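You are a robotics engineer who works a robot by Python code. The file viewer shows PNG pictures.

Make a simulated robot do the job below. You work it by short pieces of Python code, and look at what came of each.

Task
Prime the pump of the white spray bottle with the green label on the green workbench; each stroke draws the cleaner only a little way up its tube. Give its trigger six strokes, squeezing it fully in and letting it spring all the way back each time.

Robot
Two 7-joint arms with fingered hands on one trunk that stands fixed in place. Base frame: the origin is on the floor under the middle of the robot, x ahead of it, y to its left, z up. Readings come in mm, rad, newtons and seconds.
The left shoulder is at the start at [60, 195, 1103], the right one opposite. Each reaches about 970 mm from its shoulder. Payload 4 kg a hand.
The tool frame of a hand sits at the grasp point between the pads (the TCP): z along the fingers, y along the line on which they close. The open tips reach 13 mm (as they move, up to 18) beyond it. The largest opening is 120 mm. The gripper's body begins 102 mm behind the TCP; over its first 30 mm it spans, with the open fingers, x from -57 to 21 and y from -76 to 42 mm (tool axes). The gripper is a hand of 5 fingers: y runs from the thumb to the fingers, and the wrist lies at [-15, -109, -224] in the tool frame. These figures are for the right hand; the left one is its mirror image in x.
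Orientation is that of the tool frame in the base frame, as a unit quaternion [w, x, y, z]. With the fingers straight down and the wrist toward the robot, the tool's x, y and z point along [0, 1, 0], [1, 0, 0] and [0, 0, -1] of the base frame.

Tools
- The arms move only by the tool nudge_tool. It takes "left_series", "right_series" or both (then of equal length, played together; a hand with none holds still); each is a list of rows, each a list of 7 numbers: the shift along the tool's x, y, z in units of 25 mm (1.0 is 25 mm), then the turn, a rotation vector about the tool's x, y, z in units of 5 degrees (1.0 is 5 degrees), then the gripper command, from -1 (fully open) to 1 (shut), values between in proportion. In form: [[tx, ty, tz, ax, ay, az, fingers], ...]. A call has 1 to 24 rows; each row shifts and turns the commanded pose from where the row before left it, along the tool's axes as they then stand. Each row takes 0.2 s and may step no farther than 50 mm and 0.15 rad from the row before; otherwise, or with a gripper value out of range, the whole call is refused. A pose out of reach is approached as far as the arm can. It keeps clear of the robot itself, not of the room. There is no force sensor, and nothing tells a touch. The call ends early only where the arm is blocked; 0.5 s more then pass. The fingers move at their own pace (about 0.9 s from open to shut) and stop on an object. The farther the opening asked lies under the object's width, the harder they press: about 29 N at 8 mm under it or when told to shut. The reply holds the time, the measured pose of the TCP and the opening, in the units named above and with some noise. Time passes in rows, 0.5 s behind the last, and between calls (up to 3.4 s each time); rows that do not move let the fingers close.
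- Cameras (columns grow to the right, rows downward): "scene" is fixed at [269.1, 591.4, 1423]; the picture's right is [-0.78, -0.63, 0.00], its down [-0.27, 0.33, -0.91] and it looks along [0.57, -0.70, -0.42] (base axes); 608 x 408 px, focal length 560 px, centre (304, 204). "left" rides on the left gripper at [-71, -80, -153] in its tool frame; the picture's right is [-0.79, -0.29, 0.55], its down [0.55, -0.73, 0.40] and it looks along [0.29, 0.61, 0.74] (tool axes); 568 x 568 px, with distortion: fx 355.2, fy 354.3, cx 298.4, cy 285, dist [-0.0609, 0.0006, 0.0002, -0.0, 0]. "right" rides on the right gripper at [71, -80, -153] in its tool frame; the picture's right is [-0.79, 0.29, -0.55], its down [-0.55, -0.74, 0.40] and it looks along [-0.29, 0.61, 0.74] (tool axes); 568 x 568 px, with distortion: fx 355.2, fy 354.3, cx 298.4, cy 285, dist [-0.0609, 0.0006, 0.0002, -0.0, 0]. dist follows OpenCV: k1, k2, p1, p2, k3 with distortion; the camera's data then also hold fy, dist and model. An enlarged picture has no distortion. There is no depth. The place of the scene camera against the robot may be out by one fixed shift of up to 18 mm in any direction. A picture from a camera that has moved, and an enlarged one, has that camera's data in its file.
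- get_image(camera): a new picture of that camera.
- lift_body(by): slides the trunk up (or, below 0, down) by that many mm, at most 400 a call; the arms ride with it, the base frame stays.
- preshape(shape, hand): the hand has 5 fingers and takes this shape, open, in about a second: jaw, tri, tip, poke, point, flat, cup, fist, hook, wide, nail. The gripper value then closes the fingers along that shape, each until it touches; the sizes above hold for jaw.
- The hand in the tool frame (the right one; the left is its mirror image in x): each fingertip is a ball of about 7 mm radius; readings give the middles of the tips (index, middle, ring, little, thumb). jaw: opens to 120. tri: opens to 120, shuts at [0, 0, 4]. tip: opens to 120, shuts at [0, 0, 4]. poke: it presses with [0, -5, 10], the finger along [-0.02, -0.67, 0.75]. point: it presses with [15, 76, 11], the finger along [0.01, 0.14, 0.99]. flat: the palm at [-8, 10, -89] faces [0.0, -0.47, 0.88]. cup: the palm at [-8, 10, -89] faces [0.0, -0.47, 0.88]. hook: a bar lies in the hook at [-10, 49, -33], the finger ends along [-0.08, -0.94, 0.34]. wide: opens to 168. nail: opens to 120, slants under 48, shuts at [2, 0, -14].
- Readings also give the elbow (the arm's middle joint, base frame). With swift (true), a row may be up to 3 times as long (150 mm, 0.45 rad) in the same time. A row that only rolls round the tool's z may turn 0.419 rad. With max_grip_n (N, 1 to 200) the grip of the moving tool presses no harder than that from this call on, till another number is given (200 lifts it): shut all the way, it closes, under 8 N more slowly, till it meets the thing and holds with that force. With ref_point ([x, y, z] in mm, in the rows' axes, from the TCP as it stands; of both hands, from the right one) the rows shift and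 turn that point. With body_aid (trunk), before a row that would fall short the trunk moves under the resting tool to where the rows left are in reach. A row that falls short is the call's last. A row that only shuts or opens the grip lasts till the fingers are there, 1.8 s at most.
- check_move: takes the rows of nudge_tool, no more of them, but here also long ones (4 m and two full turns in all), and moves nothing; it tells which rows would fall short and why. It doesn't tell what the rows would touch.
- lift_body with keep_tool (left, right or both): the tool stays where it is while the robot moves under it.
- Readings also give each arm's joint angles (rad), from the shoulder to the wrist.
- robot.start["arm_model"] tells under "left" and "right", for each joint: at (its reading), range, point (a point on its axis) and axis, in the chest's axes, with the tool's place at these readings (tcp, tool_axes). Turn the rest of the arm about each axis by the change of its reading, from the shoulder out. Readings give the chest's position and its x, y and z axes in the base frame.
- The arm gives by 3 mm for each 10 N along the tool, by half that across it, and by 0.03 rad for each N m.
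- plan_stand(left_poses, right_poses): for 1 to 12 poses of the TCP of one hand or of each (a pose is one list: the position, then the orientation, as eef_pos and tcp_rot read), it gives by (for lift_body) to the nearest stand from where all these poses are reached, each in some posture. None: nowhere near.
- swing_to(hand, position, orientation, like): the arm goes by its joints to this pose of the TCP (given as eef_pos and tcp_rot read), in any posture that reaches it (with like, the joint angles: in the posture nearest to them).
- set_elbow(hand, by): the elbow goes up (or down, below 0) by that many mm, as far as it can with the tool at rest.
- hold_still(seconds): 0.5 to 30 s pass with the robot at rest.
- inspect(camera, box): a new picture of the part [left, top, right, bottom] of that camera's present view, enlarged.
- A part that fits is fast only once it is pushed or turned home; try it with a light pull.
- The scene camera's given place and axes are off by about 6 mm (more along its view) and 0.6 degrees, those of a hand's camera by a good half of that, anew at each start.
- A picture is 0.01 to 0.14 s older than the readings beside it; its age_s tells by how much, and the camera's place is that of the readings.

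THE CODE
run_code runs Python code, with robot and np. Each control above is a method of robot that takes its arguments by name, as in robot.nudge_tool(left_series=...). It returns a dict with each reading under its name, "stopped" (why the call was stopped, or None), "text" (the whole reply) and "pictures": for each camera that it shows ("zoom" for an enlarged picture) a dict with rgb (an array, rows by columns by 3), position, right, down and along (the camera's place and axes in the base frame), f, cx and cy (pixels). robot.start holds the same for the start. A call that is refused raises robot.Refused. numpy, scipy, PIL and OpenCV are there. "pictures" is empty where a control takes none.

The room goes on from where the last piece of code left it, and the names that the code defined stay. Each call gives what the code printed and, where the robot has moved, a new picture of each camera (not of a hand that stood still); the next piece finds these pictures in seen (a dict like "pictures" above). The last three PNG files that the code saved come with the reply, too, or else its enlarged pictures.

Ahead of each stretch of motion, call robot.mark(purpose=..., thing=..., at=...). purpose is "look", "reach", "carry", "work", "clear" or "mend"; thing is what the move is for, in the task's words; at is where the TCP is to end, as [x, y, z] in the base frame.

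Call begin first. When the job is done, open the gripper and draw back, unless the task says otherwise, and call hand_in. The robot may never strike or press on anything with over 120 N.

Request:
begin()

```text
The code runs in /workdir/runs/start0.
t: 0.0
left_eef_pos: [565.1, 272.4, 1103.2]
left_tcp_rot: [-0.001, 0.707, 0.707, -0.001]
left_opening: 119.8
left_shape: jaw
left_fingertips: [[-6.2, 66.9, 5.0], [10.8, 67.0, 5.8], [28.3, 67.7, 0.4], [42.7, 69.5, -18.0], [-0.3, -66.9, 2.1]]
left_joint angles: [-0.093, 0.023, 0.005, 2.075, -0.744, 0.511, 0.539]
left_elbow: [105.9, 311.2, 1435.3]
right_eef_pos: [551.8, -206.8, 1140.1]
right_tcp_rot: [-0.001, 0.706, 0.708, -0.001]
right_opening: 119.9
right_shape: jaw
right_fingertips: [[6.5, 66.9, 4.6], [-11.1, 67.2, 5.6], [-28.2, 67.4, -0.4], [-43.5, 68.8, -18.4], [-0.6, -67.3, 1.8]]
right_joint angles: [-0.112, -0.012, 0.168, 2.089, -0.801, 0.637, 0.717]
right_elbow: [93.8, -306.6, 1437.6]
trunk travel left (down, up): [-525.0, 65.0]
chest position: [1.4, 0.5, 1102.4]
chest axes: [[1.0, 0.0002, -0.0013], [-0.0002, 1.0, -0.0001], [0.0013, 0.0001, 1.0]]
at 0 s; pictures: scene, right, left
```

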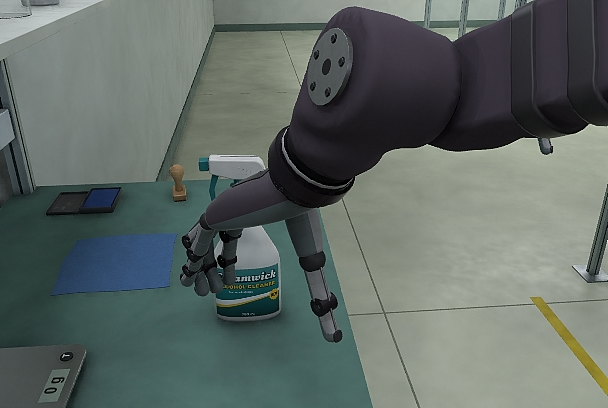

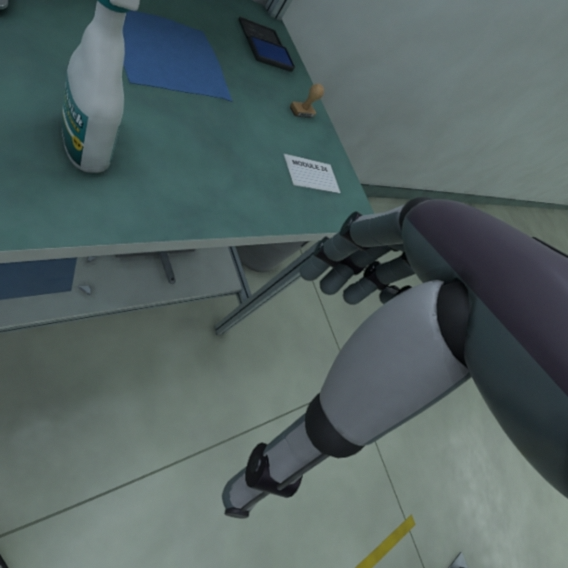

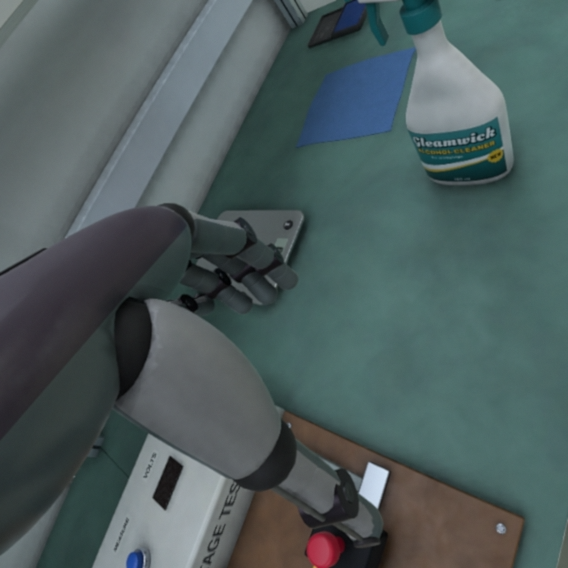

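```python
import json
s=robot.start
print(s.keys())
for k,v in s['pictures'].items():
    print(k,{a:(b if a!='rgb' else b.shape) for a,b in v.items()})
print(json.dumps(s['arm_model'],default=lambda o:np.asarray(o).tolist()))
z1=robot.inspect(camera='scene',box=[170,130,320,330])
z2=robot.inspect(camera='left',box=[340,0,540,200])
z3=robot.inspect(camera='right',box=[0,0,200,200])
```

```text
dict_keys(['stopped', 'text', 't', 'left_eef_pos', 'left_tcp_rot', 'left_opening', 'left_shape', 'left_fingertips', 'left_joint angles', 'left_elbow', 'right_eef_pos', 'right_tcp_rot', 'right_opening', 'right_shape', 'right_fingertips', 'right_joint angles', 'right_elbow', 'trunk travel left (down, up)', 'chest position', 'chest axes', 'pictures', 'arm_model'])
scene {'position': array([ 269.1,  591.4, 1423. ]), 'right': array([-0.7771, -0.6294,  0.    ]), 'down': array([-0.267 ,  0.3297, -0.9055]), 'along': array([ 0.5699, -0.7037, -0.4243]), 'f': 560.5, 'cx': 304.0, 'cy': 204.0, 'age_s': 0.067, 'rgb': (408, 608, 3)}
right {'position': array([ 470.3, -137.6, 1294.7]), 'right': array([ 0.2926, -0.7841,  0.5474]), 'down': array([-0.7342, -0.551 , -0.3968]), 'along': array([ 0.6127, -0.2858, -0.7369]), 'f': 355.2, 'cx': 298.4, 'cy': 285.0, 'fy': 354.3, 'dist': array([-0.0609,  0.0006,  0.0002, -0.    ,  0.    ]), 'model': 'radial', 'age_s': 0.089, 'rgb': (568, 568, 3)}
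left {'position': array([ 484.8,  202.5, 1259.1]), 'right': array([-0.2899, -0.7851, -0.5472]), 'down': array([-0.7366,  0.5481, -0.3963]), 'along': array([ 0.6111,  0.2881, -0.7372]), 'f': 355.2, 'cx': 298.4, 'cy': 285.0, 'fy': 354.3, 'dist': array([-0.0609,  0.0006,  0.0002, -0.    ,  0.    ]), 'model': 'radial', 'age_s': 0.091, 'rgb': (568, 568, 3)}
{"left": {"at": [-0.0925, 0.02321, 0.00436, 2.07432, -0.74281, 0.51138, 0.53896], "range": [[-2.25147, 2.25147], [-1.46608, 2.05949], [-2.56563, 2.56563], [0.03491, 2.56563], [-2.86234, 2.86234], [-2.00713, 2.00713], [-3.00197, 3.00197]], "point": [[58.8, 137.5, -155.7], [58.5, 194.5, 0.4], [60.9, 230.5, 99.7], [103.7, 310.8, 332.0], [220.0, 291.9, 313.2], [453.6, 287.2, 226.8], [495.9, 287.2, 171.0]], "axis": [[-0.0012, 0.3428, 0.9394], [0.0928, 0.9354, -0.3412], [-0.0219, -0.3407, -0.9399], [0.0972, 0.935, -0.3412], [-0.861, 0.2509, 0.4425], [0.4093, 0.8583, 0.3096], [-0.6031, -0.0002, 0.7977]], "slides": [false, false, false, false, false, false, false], "tcp": [562.6, 272.2, 3.3], "tool_axes": [[-0.0002, 1.0, 0.0001], [1.0, 0.0002, 0.0015], [0.0015, 0.0001, -1.0]]}, "right": {"at": [-0.11153, -0.01239, 0.16808, 2.08829, -0.80111, 0.63687, 0.71768], "range": [[-2.25147, 2.25147], [-1.46608, 2.05949], [-2.56563, 2.56563], [0.03491, 2.56563], [-2.86234, 2.86234], [-2.00713, 2.00713], [-3.00197, 3.00197]], "point": [[58.8, -137.8, -155.8], [58.5, -194.8, 0.3], [57.1, -231.2, 99.6], [90.0, -306.4, 335.1], [202.7, -268.6, 325.9], [439.3, -223.2, 262.3], [481.5, -223.1, 206.5]], "axis": [[0.0012, 0.343, -0.9393], [-0.1117, 0.9335, 0.3407], [-0.0136, -0.3443, 0.9388], [-0.2764, 0.9036, 0.3274], [0.8418, 0.392, -0.3711], [-0.5253, 0.7531, -0.3962], [0.603, 0.0009, -0.7978]], "slides": [false, false, false, false, false, false,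 false], "tcp": [548.2, -208.0, 38.8], "tool_axes": [[-0.0008, 1.0, 0.0005], [1.0, 0.0008, 0.0014], [0.0014, 0.0005, -1.0]]}}
at 0 s; pictures: 002_zoom.png, 003_zoom.png, 004_zoom.png
```

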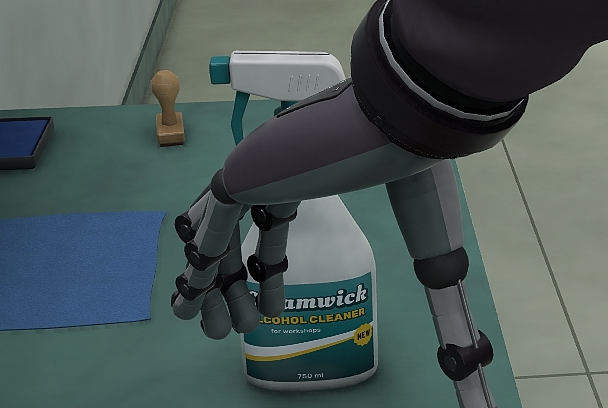

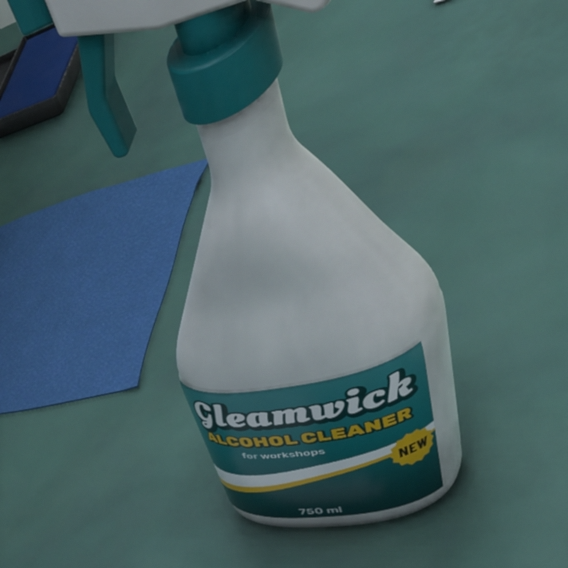

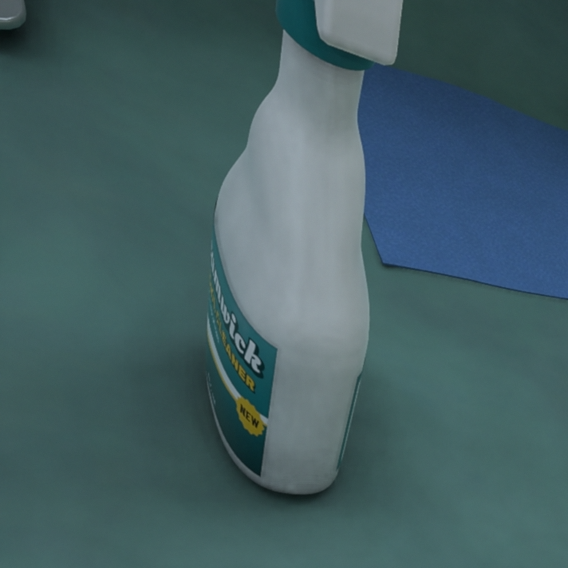

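```python
import cv2
from PIL import Image
from scipy.spatial.transform import Rotation as Rot
np.set_printoptions(precision=3,suppress=True,linewidth=150)
def ray(c,u,v):
    if 'dist' in c and c.get('dist') is not None and np.any(c['dist']):
        K=np.array([[c['f'],0,c['cx']],[0,c.get('fy',c['f']),c['cy']],[0,0,1.]])
        x,y=cv2.undistortPoints(np.array([[[u,v]]],float),K,np.array(c['dist'],float))[0,0]
    else:
        x=(u-c['cx'])/c['f'];y=(v-c['cy'])/c.get('fy',c['f'])
    d=x*np.array(c['right'])+y*np.array(c['down'])+np.array(c['along'])
    return np.array(c['position'],float),d/np.linalg.norm(d)
def proj(c,p):
    p=np.atleast_2d(p)-np.array(c['position'])
    x=p@c['right']/(p@c['along']);y=p@c['down']/(p@c['along'])
    if 'dist' in c and c.get('dist') is not None:
        k=c['dist'];r2=x*x+y*y;s=1+k[0]*r2+k[1]*r2*r2
        x=x*s;y=y*s
    return np.stack([c['cx']+c['f']*x,c['cy']+c.get('fy',c['f'])*y],1)
def tri(*obs):
    A=np.zeros((3,3));b=np.zeros(3);rs=[]
    for c,u,v in obs:
        o,d=ray(c,u,v);M=np.eye(3)-np.outer(d,d);A+=M;b+=M@o;rs.append((o,M))
    p=np.linalg.solve(A,b)
    return p,[round(float(np.linalg.norm(M@(p-o))),1) for o,M in rs]
def onz(c,u,v,z):
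    o,d=ray(c,u,v);return o+d*(z-o[2])/d[2]
S=s['pictures']['scene'];L=s['pictures']['left'];R=s['pictures']['right']
Z1=z1['pictures']['zoom'];Z2=z2['pictures']['zoom'];Z3=z3['pictures']['zoom']
for Z in (Z1,Z2,Z3): print({a:(b if a!='rgb' else b.shape) for a,b in Z.items()})
print('NEW',tri((Z1,363,335),(Z2,412,447),(Z3,251,416)))
print('NEW LR',tri((Z2,412,447),(Z3,251,416)))
print('label top right',tri((Z1,371,273),(Z2,421,342),(Z3,277,347)))
print('label bottom right',tri((Z1,374,366),(Z2,442,489),(Z3,261,477)))
print('cloth',tri((S,174,234),(L,415,48),(R,230,100)))
print('cloth2',tri((S,170,286),(L,390,131),(R,129,83)))
z4=robot.inspect(camera='scene',box=[190,140,290,210])
z5=robot.inspect(camera='left',box=[350,0,460,110])
z6=robot.inspect(camera='right',box=[70,0,170,100])
```

```text
{'position': array([ 269.1,  591.4, 1423. ]), 'right': array([-0.777, -0.629,  0.   ]), 'down': array([-0.267,  0.33 , -0.905]), 'along': array([ 0.57 , -0.704, -0.424]), 'f': 1143.4, 'cx': 424.4, 'cy': 151.0, 'age_s': 0.067, 'rgb': (408, 608, 3)}
{'position': array([ 484.8,  202.5, 1259.1]), 'right': array([-0.29 , -0.785, -0.547]), 'down': array([-0.737,  0.548, -0.396]), 'along': array([ 0.611,  0.288, -0.737]), 'f': 898.0, 'cx': -100.5, 'cy': 784.4, 'age_s': 0.091, 'rgb': (568, 568, 3)}
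{'position': array([ 470.3, -137.6, 1294.7]), 'right': array([ 0.293, -0.784,  0.547]), 'down': array([-0.734, -0.551, -0.397]), 'along': array([ 0.613, -0.286, -0.737]), 'f': 867.6, 'cx': 810.3, 'cy': 777.0, 'age_s': 0.089, 'rgb': (568, 568, 3)}
NEW (array([769.737,  51.432, 913.512]), [7.9, 10.6, 4.1])
NEW LR (array([779.816,  54.482, 896.835]), [3.5, 3.5])
label top right (array([768.559,  42.101, 965.179]), [7.9, 10.1, 3.5])
label bottom right (array([767.098,  42.631, 880.135]), [8.4, 11.7, 4.8])
cloth (array([1111.725,  -24.969,  869.777]), [11.2, 10.3, 4.7])
cloth2 (array([967.208, 103.192, 871.112]), [9.7, 11.8, 5.4])
at 0 s; pictures: 005_zoom.png, 006_zoom.png, 007_zoom.png
```

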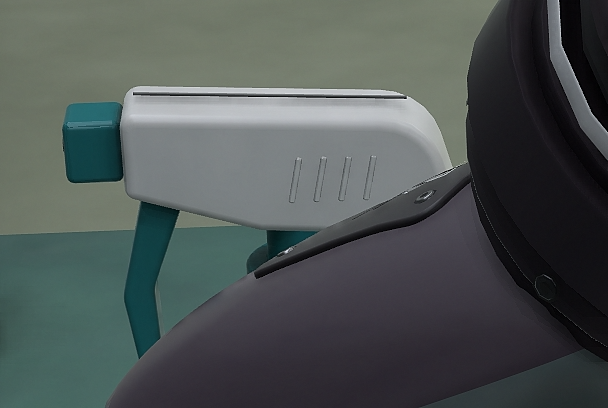

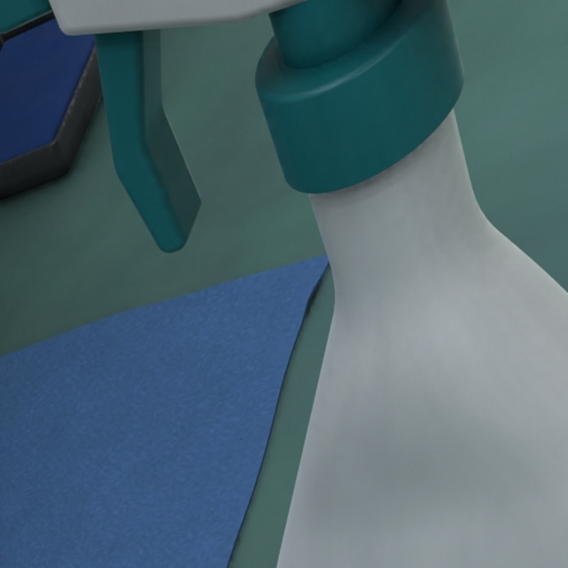

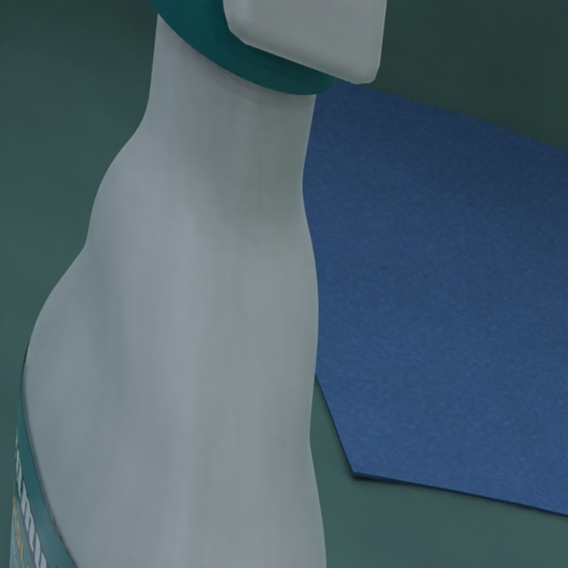

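```python
def zoom(cam,box):
    return robot.inspect(camera=cam,box=box)['pictures']['zoom']
def save(name,*ims):
    h=max(i.shape[0] for i in ims)
    out=np.concatenate([np.pad(i,((0,h-i.shape[0]),(0,0),(0,0))) for i in ims],1)
    Image.fromarray(out.astype(np.uint8)).save(name)
Z4=z4['pictures']['zoom'];Z5=z5['pictures']['zoom'];Z6=z6['pictures']['zoom']
A1=zoom('scene',[35,160,245,300]);A2=zoom('left',[270,0,430,160]);A3=zoom('right',[110,0,340,230])
```

```text
at 0 s; pictures: 008_zoom.png, 009_zoom.png, 010_zoom.png
```

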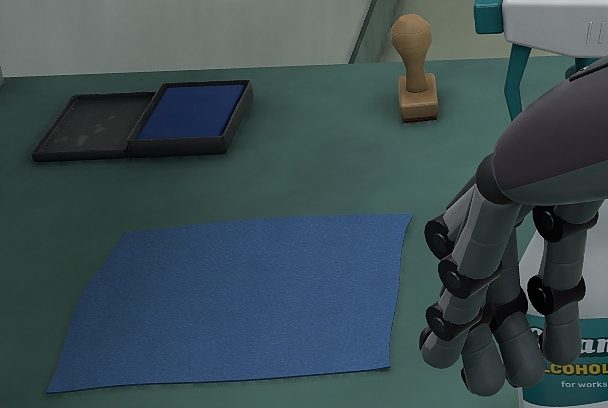

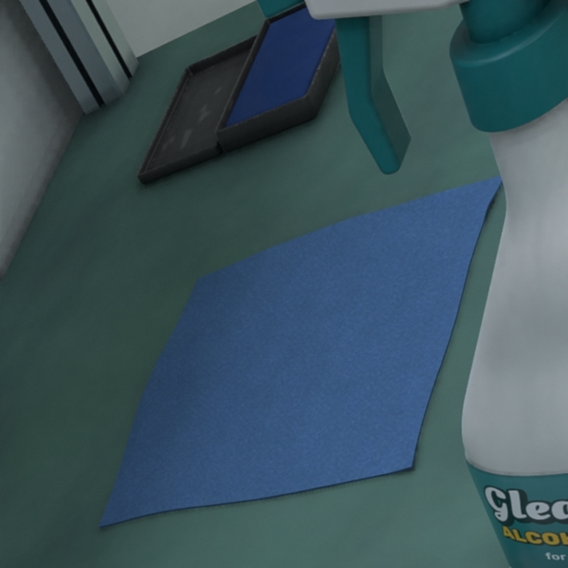

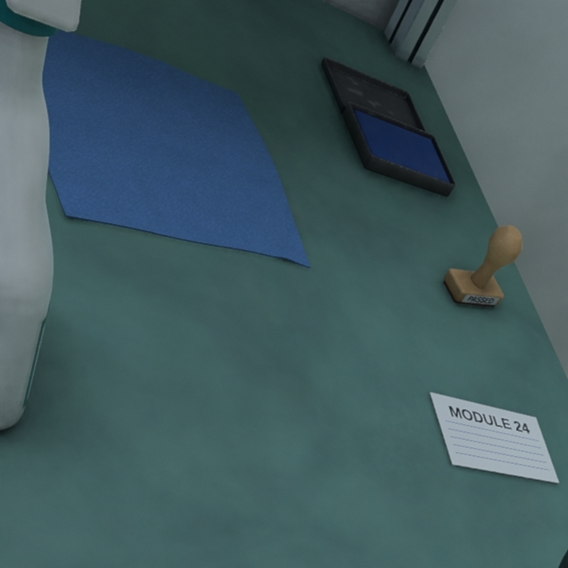

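```python
from scipy.optimize import least_squares
def adj(c,p):
    c=dict(c);Rm=Rot.from_rotvec(p[3:6]).as_matrix()
    c['position']=np.array(c['position'])+p[:3]
    for k in('right','down','along'):c[k]=Rm@np.array(c[k])
    return c
pts={
'NEW':[('S',Z1,363,335),('L',Z2,412,447),('R',Z3,251,416)],
'ltr':[('S',Z1,371,273),('L',Z2,421,342),('R',Z3,277,347)],
'lbr':[('S',Z1,374,366),('L',Z2,442,489),('R',Z3,261,477)],
'c1':[('S',A1,412,214),('L',A2,503,176),('R',A3,310,267)],
'c2':[('S',A1,389,368),('L',A2,412,467),('R',A3,66,215)],
'c3':[('S',A1,124,232),('L',A2,198,279),('R',A3,238,94)],
'c4':[('S',A1,47,392),('L',A2,100,526)],
'ink1':[('S',A1,32,154),('L',A2,139,177),('R',A3,324,58)],
'ink2':[('S',A1,73,96),('L',A2,188,67),('R',A3,408,93)],
'ink3':[('S',A1,251,81),('R',A3,454,184)],
'ink4':[('S',A1,225,141),('L',A2,307,98),('R',A3,372,158)],
'stamp':[('S',A1,411,35),('R',A3,506,243)],
}
idx={'S':0,'L':1,'R':2}
P0=np.array([tri(*[(o[1],o[2],o[3]) for o in v])[0] for v in pts.values()])
def res(x):
    cp=x[:18].reshape(3,6);P=x[18:].reshape(-1,3);r=[]
    for p,v in zip(P,pts.values()):
        for n,c,u,w in v:
            r+=list((proj(adj(c,cp[idx[n]]),p)[0]-[u,w])/2.0)
    r+=list(cp[0,:3]/11)+list(cp[0,3:]/0.007)
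    for i in(1,2): r+=list(cp[i,:3]/2.5)+list(cp[i,3:]/0.004)
    return np.array(r)
sol=least_squares(res,np.r_[np.zeros(18),P0.ravel()],x_scale=np.r_[[1,1,1,.002,.002,.002]*3,np.ones(P0.size)])
cp=sol.x[:18].reshape(3,6);print(cp,sol.cost)
for k,p in zip(pts,sol.x[18:].reshape(-1,3)):print(k,p)
print(sol.fun)
# check with left fingertips
def TR(r,h):
    q=r[h+'_tcp_rot'];return np.array(r[h+'_eef_pos']),Rot.from_quat([q[1],q[2],q[3],q[0]]).as_matrix()
p,Rm=TR(s,'left')
tips=p+np.array(s['left_fingertips'])@Rm.T
print(proj(S,tips),proj(adj(S,cp[0]),tips),proj(adj(A1,cp[0]),tips))
```

```text
[[-4.186  8.792 -6.216  0.005  0.004  0.007]
 [ 3.813 -1.136  1.133 -0.002  0.001 -0.003]
 [-3.597  0.682 -0.812  0.    -0.001  0.004]] 8.567511599720742
NEW [775.234  54.463 902.474]
ltr [773.275  45.137 956.103]
lbr [773.336  45.468 867.119]
c1 [1122.206  -26.978  857.916]
c2 [978.447 106.785 857.693]
c3 [1259.029  118.588  857.704]
c4 [1116.744  253.044  856.907]
ink1 [1414.032  102.469  864.325]
ink2 [1489.242   26.595  865.583]
ink3 [1382.644  -72.515  874.923]
ink4 [1311.904    1.063  870.626]
stamp [1263.529 -148.875  922.43 ]
[ 0.045 -0.14  -0.172 -0.104 -0.115  0.234  0.274 -0.533 -0.349  0.016 -0.107  0.373 -0.287  0.717 -0.04  -0.896 -0.501  0.343 -0.078  0.499  0.213
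 -0.171  0.096 -0.413  0.379 -0.373 -0.47   0.4    0.28   0.228 -0.032  0.313  0.253 -0.066  0.17  -0.406  0.023  0.052 -0.034 -0.043  0.081  0.249
 -0.105 -0.096  0.105 -0.076  0.172 -0.078 -0.182  0.202  0.243  0.012  0.017  0.054  0.048 -0.047 -0.787 -0.806  1.086  0.263 -0.453 -0.252  0.071
  0.22   0.178 -0.178 -0.381  0.799 -0.565  0.704  0.572  0.982  1.525 -0.454  0.453 -0.461  0.127 -0.754 -1.439  0.273 -0.325  0.025 -0.298  0.99 ]
[[228.441 292.118]
 [216.138 300.219]
 [202.022 303.42 ]
 [187.691 293.486]
 [330.145 346.324]] [[234.804 277.993]
 [222.706 285.734]
 [208.858 288.568]
 [194.856 278.381]
 [335.482 330.148]] [[578.471 342.917]
 [543.447 365.328]
 [503.355 373.534]
 [462.817 344.04 ]
 [869.944 493.911]]
at 0 s; pictures: none, as the robot has not moved
```

```python
def overlay(c,P,name=None,col=(255,0,0),rad=None,im=None):
    im=c['rgb'].copy() if im is None else im
    im=np.ascontiguousarray(im)
    P=np.atleast_2d(P)
    for p,q in zip(P,proj(c,P)):
        r=2 if rad is None else rad*c['f']/np.dot(p-c['position'],c['along'])
        cv2.circle(im,(int(q[0]*16),int(q[1]*16)),int(r*16),col,1,cv2.LINE_AA,4)
    if name:Image.fromarray(im).save(name)
    return im
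B1=zoom('scene',[170,240,350,360])
B2=zoom('left',[180,200,320,340])
B3=zoom('right',[280,200,420,340])
B4=zoom('left',[280,448,400,568])
B5=zoom('right',[200,420,320,540])
pr,Rr=TR(s,'right');tipsR=pr+np.array(s['right_fingertips'])@Rr.T
overlay(B1,tips,'o1.png',rad=7)
save('o2.png',overlay(B2,tips,rad=7),overlay(B4,tips,rad=7))
save('o3.png',overlay(B3,tipsR,rad=7),overlay(B5,tipsR,rad=7))
print(proj(B1,tips),proj(B2,tips),proj(B4,tips),proj(B3,tipsR),proj(B5,tipsR))
```

```text
[[197.384 177.336]
 [155.83  204.698]
 [108.149 215.509]
 [ 59.743 181.957]
 [540.91  360.427]] [[ 451.975  284.591]
 [ 373.445  344.585]
 [ 271.319  386.72 ]
 [ 125.493  383.441]
 [ 754.513 1239.818]] [[  65.561 -775.804]
 [ -18.533 -711.558]
 [-127.894 -666.438]
 [-284.053 -669.95 ]
 [ 389.535  247.103]] [[ 107.25   274.421]
 [ 188.196  336.506]
 [ 290.32   378.348]
 [ 438.895  380.73 ]
 [-187.124 1236.37 ]] [[ 495.11  -677.743]
 [ 583.917 -609.629]
 [ 695.957 -563.723]
 [ 858.959 -561.11 ]
 [ 172.152  377.615]]
at 0 s; pictures: o1.png, o2.png, o3.png
```

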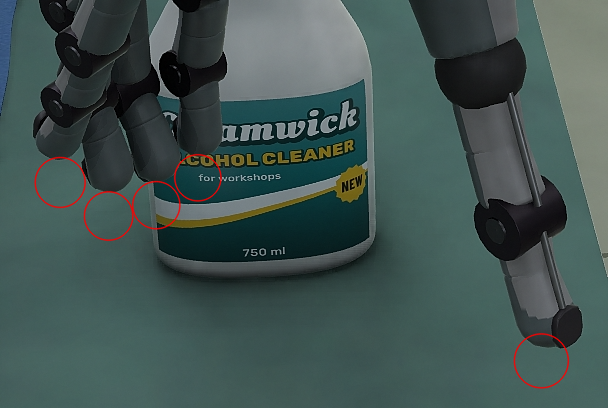

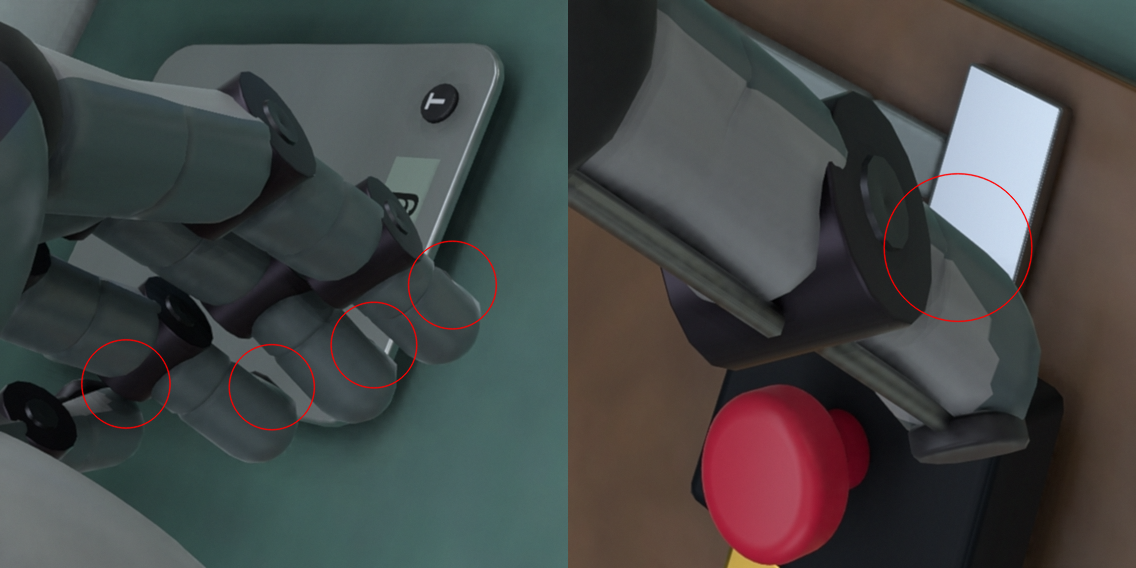

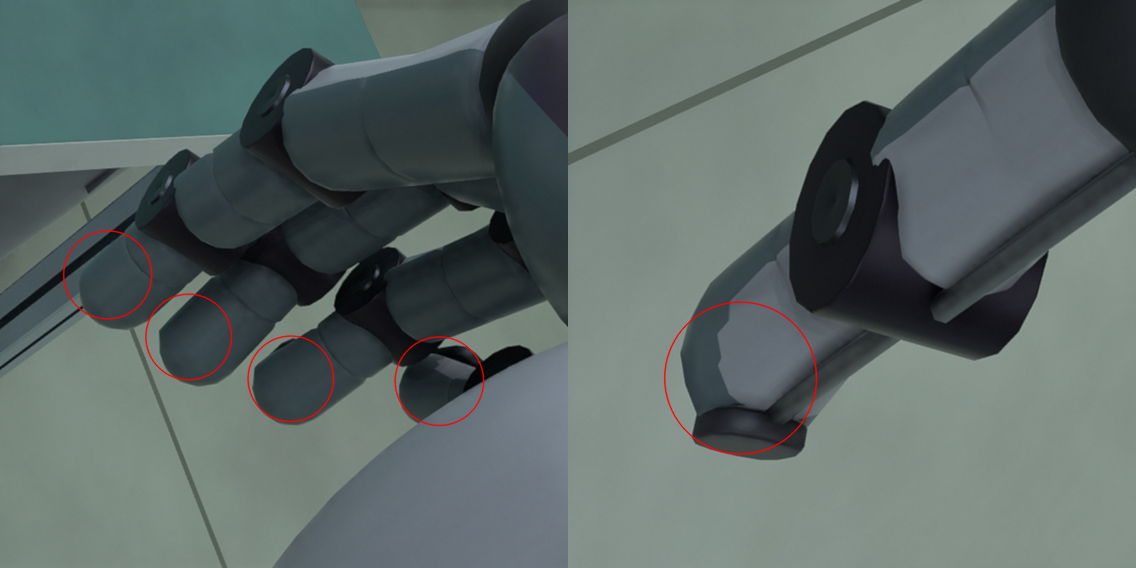

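```python
known=[('S',B1,tips[0],200,132,4),('S',B1,tips[1],155,158,4),('S',B1,tips[2],108,169,4),('S',B1,tips[3],57,135,4),('S',B1,tips[4],535,320,6),
('L',B2,tips[0],441,326,8),('L',B2,tips[1],354,387,8),('L',B2,tips[2],255,424,8),('L',B4,tips[4],407,385,18),
('R',B3,tipsR[0],118,291,8),('R',B3,tipsR[1],199,347,8),('R',B3,tipsR[2],294,385,8),('R',B5,tipsR[4],174,367,18)]
def res(x):
    cp=x[:18].reshape(3,6);P=x[18:].reshape(-1,3);r=[]
    for p,v in zip(P,pts.values()):
        for n,c,u,w in v:
            r+=list((proj(adj(c,cp[idx[n]]),p)[0]-[u,w])/1.5)
    for n,c,p,u,w,sg in known:
        r+=list((proj(adj(c,cp[idx[n]]),p)[0]-[u,w])/sg)
    r+=list(cp[0,:3]/12)+list(cp[0,3:]/0.008)
    for i in(1,2): r+=list(cp[i,:3]/3.5)+list(cp[i,3:]/0.006)
    return np.array(r)
sol=least_squares(res,sol.x,x_scale=np.r_[[1,1,1,.002,.002,.002]*3,np.ones(P0.size)])
cp=sol.x[:18].reshape(3,6);print(cp,sol.cost)
for k,p in zip(pts,sol.x[18:].reshape(-1,3)):print(k,p)
print(sol.fun[-44:])
aS=lambda c:adj(c,cp[0]);aL=lambda c:adj(c,cp[1]);aR=lambda c:adj(c,cp[2])
print('neck under collar',tri((aL(Z5),383,153),(aR(Z6),236,55)))
print('neck base',tri((aL(Z5),410,258),(aR(Z6),225,145)))
print('trigger knee',tri((aS(Z4),125,296),(aL(Z5),116,172)))
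print('trigger top front',tri((aS(Z4),140,203),(aL(Z5),96,35)))
print('head front low corner',tri((aS(Z4),130,196),(aL(Z5),66,33)))
print('stem top',tri((aS(Z4),267,232),(aL(Z5),269,14)))
```

```text
[[ -2.988  -8.344 -15.299   0.005   0.      0.018]
 [  7.71   -2.644  -1.331  -0.007   0.001  -0.   ]
 [ -1.362   2.565   1.624  -0.004   0.002   0.005]] 20.104580610452288
NEW [774.562  54.176 905.796]
ltr [772.814  45.239 958.698]
lbr [772.75   45.108 870.839]
c1 [1120.781  -26.495  859.646]
c2 [975.218 105.91  860.96 ]
c3 [1255.161  118.258  859.247]
c4 [1110.572  250.565  859.742]
ink1 [1411.33   102.695  864.736]
ink2 [1488.707   27.303  865.288]
ink3 [1383.07   -71.249  874.968]
ink4 [1310.341    1.654  871.329]
stamp [1264.767 -147.46   922.413]
[-0.09   0.372  0.443  0.555 -0.1    0.225  0.165 -0.178  1.473 -0.45  -0.178  0.104  0.648 -0.017 -0.051  0.666 -1.444 -1.66  -0.123 -1.021 -0.326
 -0.312  0.38   0.185  0.772  0.156 -0.249 -0.695 -1.275  0.581  0.045  2.259  2.203 -0.755 -0.38  -1.115  0.225 -0.032 -0.389  0.733  0.464 -0.593
  0.255  0.838]
neck under collar (array([ 817.444,   68.427, 1061.145]), [0.2, 0.2])
neck base (array([ 817.964,   68.959, 1041.093]), [1.4, 1.4])
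trigger knee (array([ 846.333,  106.004, 1079.299]), [0.3, 0.3])
trigger top front (array([ 844.007,  100.87 , 1102.955]), [0.5, 0.5])
head front low corner (array([ 840.948,  106.434, 1107.81 ]), [0.1, 0.1])
stem top (array([ 823.626,   78.352, 1093.67 ]), [0.3, 0.3])
at 0 s; pictures: none, as the robot has not moved
```

```python
a=onz(aS(Z4),133,93.5,1130);b=onz(aS(Z4),406,97,1130);print(a,b,np.degrees(np.arctan2(*(a-b)[[1,0]])))
a=onz(aS(Z4),136,86,1132);b=onz(aS(Z4),388,90,1132);print(a,b,np.degrees(np.arctan2(*(a-b)[[1,0]])))
N=np.array([817.5,68.5,0])
def onplane(c,u,v,yaw,off):
    f=np.array([np.cos(yaw),np.sin(yaw),0]);l=np.array([-f[1],f[0],0])
    o,d=ray(c,u,v);t=(off-(o-N)@l)/(d@l);p=o+t*d
    return np.array([(p-N)@f,p[2]])
for yaw in np.radians([40,43,46]):
    print('yaw',np.degrees(yaw))
    for n,c,u,v,off in [('knee S',aS(Z4),125,296,6),('knee L',aL(Z5),116,172,6),('tip L',aL(Z5),163,250,6),('tip back L',aL(Z5),184,247,6),('top L',aL(Z5),96,35,6),('topback L',aL(Z5),141,32,6),('headlow S',aS(Z4),130,196,12),('headlow L',aL(Z5),66,33,12),
      ('head top front',aS(Z4),124,106,12),('head top back',aS(Z4),410,115,12),('head back',aS(Z4),452,166,0),('nozzle',aS(Z4),63,150,6),('head rear R1',aR(Z6),238,38,9),('head rear R2',aR(Z6),372,82,-9),
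      ('collar low front',aL(Z5),288,182,0),('collar low back',aL(Z5),463,88,0),('collar top front',aL(Z5),256,75,0),('neck front',aL(Z5),311,196,0),('neck back',aL(Z5),454,111,0),('shoulder front',aL(Z5),335,300,0),('shoulder back',aL(Z5),487,220,0),
      ('head rear L',aL(Z2),326,3,10),('head rear L low',aL(Z2),312,9,10)]:
        print('  ',n,onplane(c,u,v,yaw,off))
C1=zoom('left',[395,0,475,60])
```

```text
[ 847.931   97.172 1130.   ] [ 795.128   56.585 1130.   ] 37.54744906732165
[ 847.122   96.73  1132.   ] [ 798.046   59.697 1132.   ] 37.038044239469095
yaw 40.0
   knee S [  47.048 1077.798]
   knee L [  49.142 1076.41 ]
   tip L [  45.831 1058.333]
   tip back L [  41.139 1057.781]
   top L [  42.333 1101.504]
   topback L [  33.648 1099.254]
   headlow S [  42.716 1107.069]
   headlow L [  43.741 1106.729]
   head top front [  42.424 1130.385]
   head top back [ -26.19  1127.914]
   head back [ -34.958 1109.945]
   nozzle [  59.238 1116.746]
   head rear R1 [ -52.269 1094.587]
   head rear R2 [ -62.08 1102.22]
   collar low front [  19.341 1061.032]
   collar low back [ -16.774 1068.663]
   collar top front [  18.87  1082.128]
   neck front [  15.759 1057.09 ]
   neck back [ -14.36  1065.173]
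   shoulder front [  17.523 1034.449]
   shoulder back [ -15.689 1043.436]
   head rear L [ -37.127 1088.399]
   head rear L low [ -33.11  1088.065]
yaw 43.0
   knee S [  46.969 1078.886]
   knee L [  47.767 1077.899]
   tip L [  44.595 1059.861]
   tip back L [  40.092 1059.158]
   top L [  41.238 1102.611]
   topback L [  32.889 1100.148]
   headlow S [  42.995 1107.98 ]
   headlow L [  42.869 1107.86 ]
   head top front [  42.707 1131.22 ]
   head top back [ -25.477 1127.401]
   head back [ -34.868 1109.219]
   nozzle [  59.007 1117.953]
   head rear R1 [ -39.653 1087.465]
   head rear R2 [ -51.046 1095.528]
   collar low front [  18.783 1061.656]
   collar low back [ -16.387 1068.139]
   collar top front [  18.327 1082.673]
   neck front [  15.313 1057.61 ]
   neck back [ -14.023 1064.716]
   shoulder front [  17.022 1035.092]
   shoulder back [ -15.324 1042.881]
   head rear L [ -35.849 1087.331]
   head rear L low [ -31.892 1087.111]
yaw 46.0
   knee S [  47.021 1079.966]
   knee L [  46.617 1079.302]
   tip L [  43.564 1061.304]
   tip back L [  39.225 1060.461]
   top L [  40.331 1103.657]
   topback L [  32.271 1100.998]
   headlow S [  43.392 1108.893]
   headlow L [  42.186 1108.934]
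   head top front [  43.106 1132.057]
   head top back [ -24.835 1126.903]
   head back [ -34.873 1108.495]
   nozzle [  58.943 1119.147]
   head rear R1 [ -31.793 1083.082]
   head rear R2 [ -43.625 1090.868]
   collar low front [  18.305 1062.248]
   collar low back [ -16.061 1067.637]
   collar top front [  17.862 1083.188]
   neck front [  14.932 1058.102]
   neck back [ -13.739 1064.279]
   shoulder front [  16.594 1035.701]
   shoulder back [ -15.016 1042.349]
   head rear L [ -34.705 1086.317]
   head rear L low [ -30.797 1086.21 ]
at 0 s; pictures: 016_zoom.png
```

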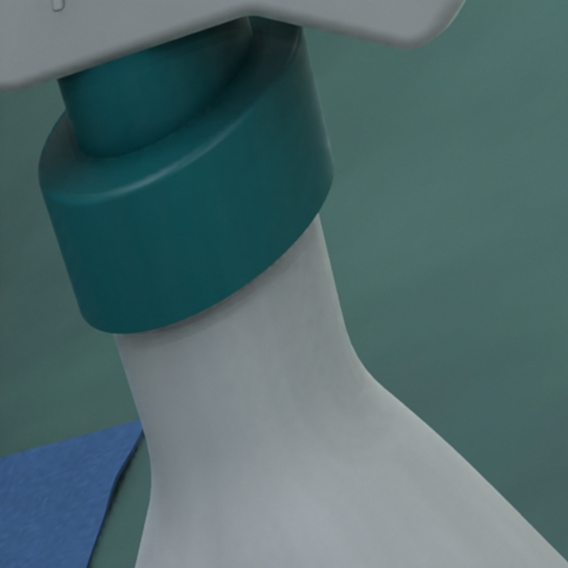

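```python
for z in (1083,1086,1089):
    a=onz(aR(Z6),232,32,z);b=onz(aR(Z6),378,82,z);m=(a+b)/2
    print(z,a,b,np.linalg.norm(a-b),np.degrees(np.arctan2(*(N-m)[[1,0]])),np.linalg.norm((N-m)[:2]),np.degrees(np.arctan2(*(a-b)[[1,0]]))-90)
print('bench edge',onz(aR(R),10,250,860),onz(aR(R),330,234,860),onz(aL(L),563,560,860))
print('red button',onz(aL(L),325,548,930), 'tester',onz(aL(L),150,436,960))
from scipy.spatial.transform import Slerp
def frame(yaw):
    y=np.array([np.cos(yaw),np.sin(yaw),0]);x=np.array([0,0,-1.]);return np.stack([x,y,np.cross(x,y)],1)
def g_of(op): return float(np.clip(1-op/60,-1,1))
def rows_from(p,Rm,poses,ops):
    rows=[]
    for (q,Q),op in zip(poses,ops):
        rows.append([*(Rm.T@(q-p)/25),*(np.degrees(Rot.from_matrix(Rm.T@Q).as_rotvec())/5),g_of(op)])
        p,Rm=q,Q
    return [[float(a) for a in r] for r in rows]
yaw=np.radians(44.5);F=frame(yaw)
G=np.array([N[0],N[1],1072])+F[:,1]*14.5-F[:,2]*8
Pre=G-F[:,2]*85
p,Rm=TR(s,'left')
n=18;t=np.arange(1,n+1)/n;e=0.5*t+0.5*(3*t*t-2*t**3)
sl=Slerp([0,1],Rot.from_matrix([Rm,F]))
C=Pre-F[:,2]*90+[0,0,10]
poses=[((1-u)**2*p+2*u*(1-u)*C+u*u*Pre,sl(u).as_matrix()) for u in e]
rows=rows_from(p,Rm,poses,120-20*e)
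print(G,Pre,np.degrees(Rot.from_matrix(Rm.T@F).magnitude()));print(np.array(rows))
print(robot.check_move(left_series=rows+[[0,0,85/25,0,0,0,rows[-1][-1]]])['text'])
```

```text
1083 [ 789.275   53.222 1083.   ] [ 807.403   36.846 1083.   ] 24.42951445812734 50.76751436799311 30.295222258757928 47.90838839163442
1086 [ 784.77    50.574 1086.   ] [ 802.644   34.429 1086.   ] 24.085959604667043 47.53611652570931 35.24261908887404 47.90838839163436
1089 [ 780.265   47.927 1089.   ] [ 797.884   32.012 1089.   ] 23.742404751206728 45.105953554299646 40.274405513160836 47.90838839163436
bench edge [632.549  28.327 860.   ] [ 984.107 -324.987  860.   ] [427.233 227.168 860.   ]
red button [498.577 392.998 930.   ] tester [672.796 574.218 960.   ]
[ 822.235   84.369 1072.   ] [ 762.658  144.995 1072.   ] 98.30065918683842
[[-0.163  0.344  0.053 -0.225 -0.549 -0.224 -0.989]
 [-0.209  0.418  0.084 -0.283 -0.689 -0.281 -0.976]
 [-0.252  0.471  0.123 -0.333 -0.811 -0.331 -0.96 ]
 [-0.288  0.504  0.171 -0.376 -0.916 -0.373 -0.942]
 [-0.316  0.517  0.226 -0.412 -1.004 -0.409 -0.922]
 [-0.333  0.51   0.284 -0.441 -1.074 -0.438 -0.901]
 [-0.337  0.486  0.342 -0.462 -1.126 -0.459 -0.879]
 [-0.329  0.448  0.395 -0.477 -1.161 -0.473 -0.856]
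 [-0.307  0.399  0.44  -0.484 -1.179 -0.48  -0.833]
 [-0.274  0.342  0.474 -0.484 -1.179 -0.48  -0.81 ]
 [-0.233  0.283  0.492 -0.477 -1.161 -0.473 -0.787]
 [-0.186  0.224  0.495 -0.462 -1.126 -0.459 -0.765]
 [-0.138  0.168  0.482 -0.441 -1.074 -0.438 -0.744]
 [-0.093  0.119  0.454 -0.412 -1.004 -0.409 -0.725]
 [-0.052  0.077  0.413 -0.376 -0.916 -0.373 -0.707]
 [-0.02   0.045  0.361 -0.333 -0.811 -0.331 -0.691]
 [ 0.002  0.021  0.301 -0.283 -0.689 -0.281 -0.677]
 [ 0.015  0.006  0.235 -0.225 -0.549 -0.224 -0.667]]
every row is in reach
left fingertips at the last pose, as now bent (base frame): [[873.0, 128.0, 1081.0], [873.0, 128.0, 1064.0], [870.0, 132.0, 1047.0], [858.0, 146.0, 1032.0], [775.0, 36.0, 1074.0]]
at 0 s; pictures: scene
```

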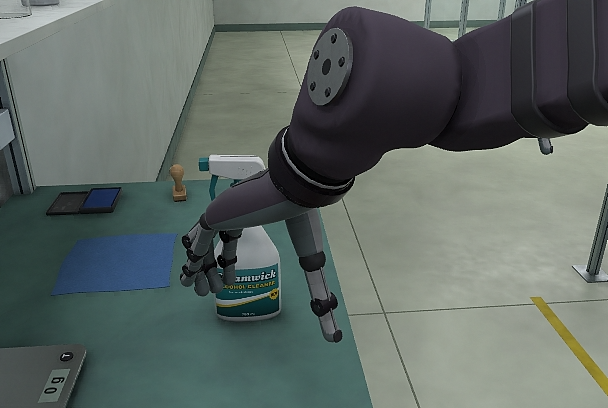

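```python
yaw=np.radians(45.5);F=frame(yaw)
G=np.array([N[0],N[1],1072])+F[:,1]*14.5-F[:,2]*8
Pre=G-F[:,2]*85
robot.mark(purpose='reach',thing='trigger of the white spray bottle',at=[float(v) for v in G])
r=robot.preshape(shape='tri',hand='left');print(r['text'])
p,Rm=TR(r,'left')
sl=Slerp([0,1],Rot.from_matrix([Rm,F]))
C=Pre-F[:,2]*90+[0,0,10]
poses=[((1-u)**2*p+2*u*(1-u)*C+u*u*Pre,sl(u).as_matrix()) for u in e]
rows=rows_from(p,Rm,poses,120-26*e)
r=robot.nudge_tool(left_series=rows);print(r['text'])
print(Pre,TR(r,'left'),F)
```

```text
t: 0.9
left_eef_pos: [565.0, 272.2, 1103.5]
left_tcp_rot: [-0.001, 0.707, 0.708, -0.001]
left_opening: 119.9
left_shape: tri
left_fingertips: [[-8.6, 66.9, 4.5], [8.3, 67.2, 4.9], [24.1, -8.5, -61.2], [37.4, -11.7, -67.3], [-0.3, -66.8, 1.3]]
left_joint angles: [-0.093, 0.023, 0.005, 2.073, -0.742, 0.513, 0.539]
left_elbow: [105.9, 311.2, 1435.3]
right_eef_pos: [551.4, -206.5, 1140.4]
right_tcp_rot: [-0.001, 0.706, 0.708, -0.001]
right_opening: 119.9
right_shape: jaw
right_fingertips: [[6.5, 66.9, 4.6], [-11.1, 67.2, 5.6], [-28.2, 67.4, -0.4], [-43.5, 68.8, -18.4], [-0.6, -67.3, 1.8]]
right_joint angles: [-0.112, -0.012, 0.169, 2.087, -0.799, 0.639, 0.717]
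right_elbow: [93.8, -306.6, 1437.6]
trunk travel left (down, up): [-525.0, 65.0]
chest position: [1.3, 0.5, 1102.4]
chest axes: [[1.0, 0.0, -0.0013], [0.0, 1.0, -0.0001], [0.0013, 0.0001, 1.0]]
t: 5.9
left_eef_pos: [759.5, 144.4, 1074.3]
left_tcp_rot: [0.654, 0.267, 0.655, -0.268]
left_opening: 93.3
left_shape: tri
left_fingertips: [[-9.1, 53.7, 5.4], [7.9, 54.0, 5.7], [24.3, -9.7, -65.3], [37.1, -10.9, -72.6], [-1.2, -55.0, 3.6]]
left_joint angles: [0.471, 0.712, 0.637, 1.957, -0.077, -0.922, 0.869]
left_elbow: [295.9, 367.4, 1301.7]
right_eef_pos: [551.5, -206.6, 1140.3]
right_tcp_rot: [-0.001, 0.706, 0.708, -0.001]
right_opening: 119.9
right_shape: jaw
right_fingertips: [[6.5, 66.9, 4.6], [-11.1, 67.2, 5.6], [-28.2, 67.4, -0.4], [-43.5, 68.8, -18.4], [-0.6, -67.3, 1.8]]
right_joint angles: [-0.112, -0.014, 0.169, 2.089, -0.799, 0.639, 0.717]
right_elbow: [87.9, -305.3, 1437.0]
left joints allow a turn about the tool's z of: [4.887, -3.491]
trunk travel left (down, up): [-525.0, 65.0]
chest position: [1.9, 0.5, 1102.4]
chest axes: [[1.0, 0.0, -0.0018], [0.0, 1.0, -0.0001], [0.0018, 0.0001, 1.0]]
[ 761.331  144.027 1072.   ] (array([ 759.5,  144.4, 1074.3]), array([[-0.002,  0.7  ,  0.714],
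       [-0.001,  0.714, -0.7  ],
       [-1.   , -0.002, -0.001]])) [[ 0.     0.701  0.713]
 [ 0.     0.713 -0.701]
 [-1.     0.     0.   ]]
at 6 s; pictures: scene, left
```

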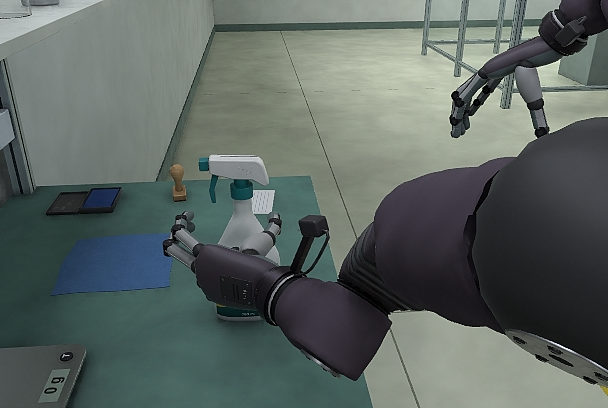

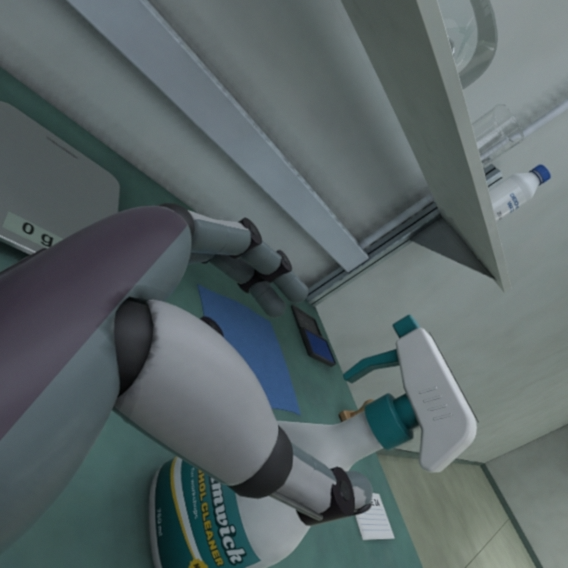

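```python
r1=r
D1=zoom('scene',[160,140,310,240])
D2=zoom('left',[330,305,500,475])
D3=zoom('left',[215,200,335,320])
```

```text
at 6 s; pictures: 022_zoom.png, 023_zoom.png, 024_zoom.png
```

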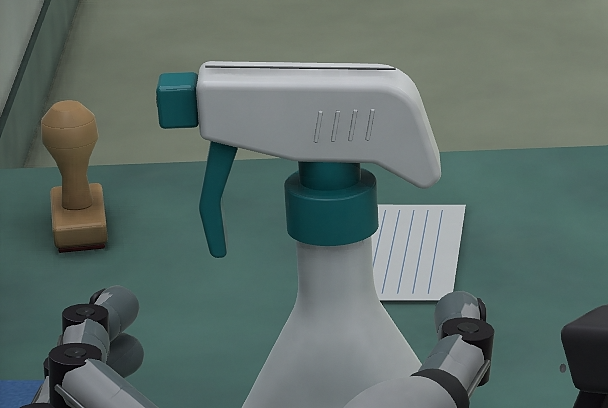

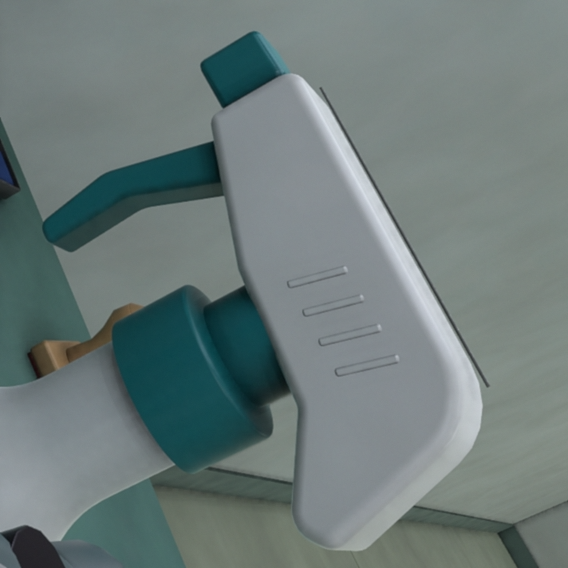

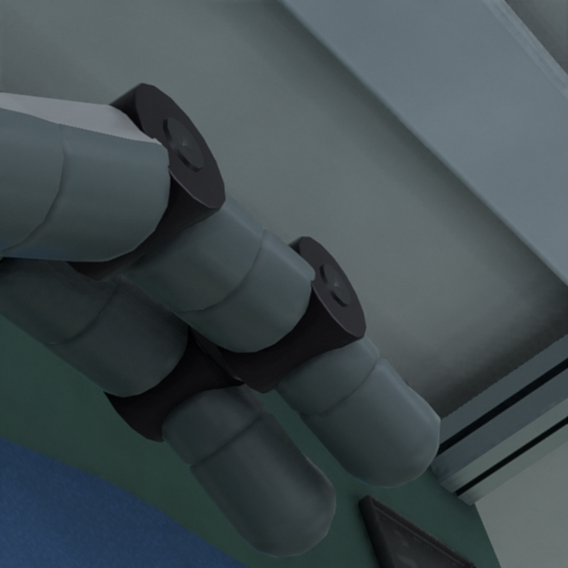

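```python
D4=zoom('scene',[185,148,287,216])
D5=zoom('left',[290,430,400,540])
```

```text
at 6 s; pictures: 025_zoom.png, 026_zoom.png
```

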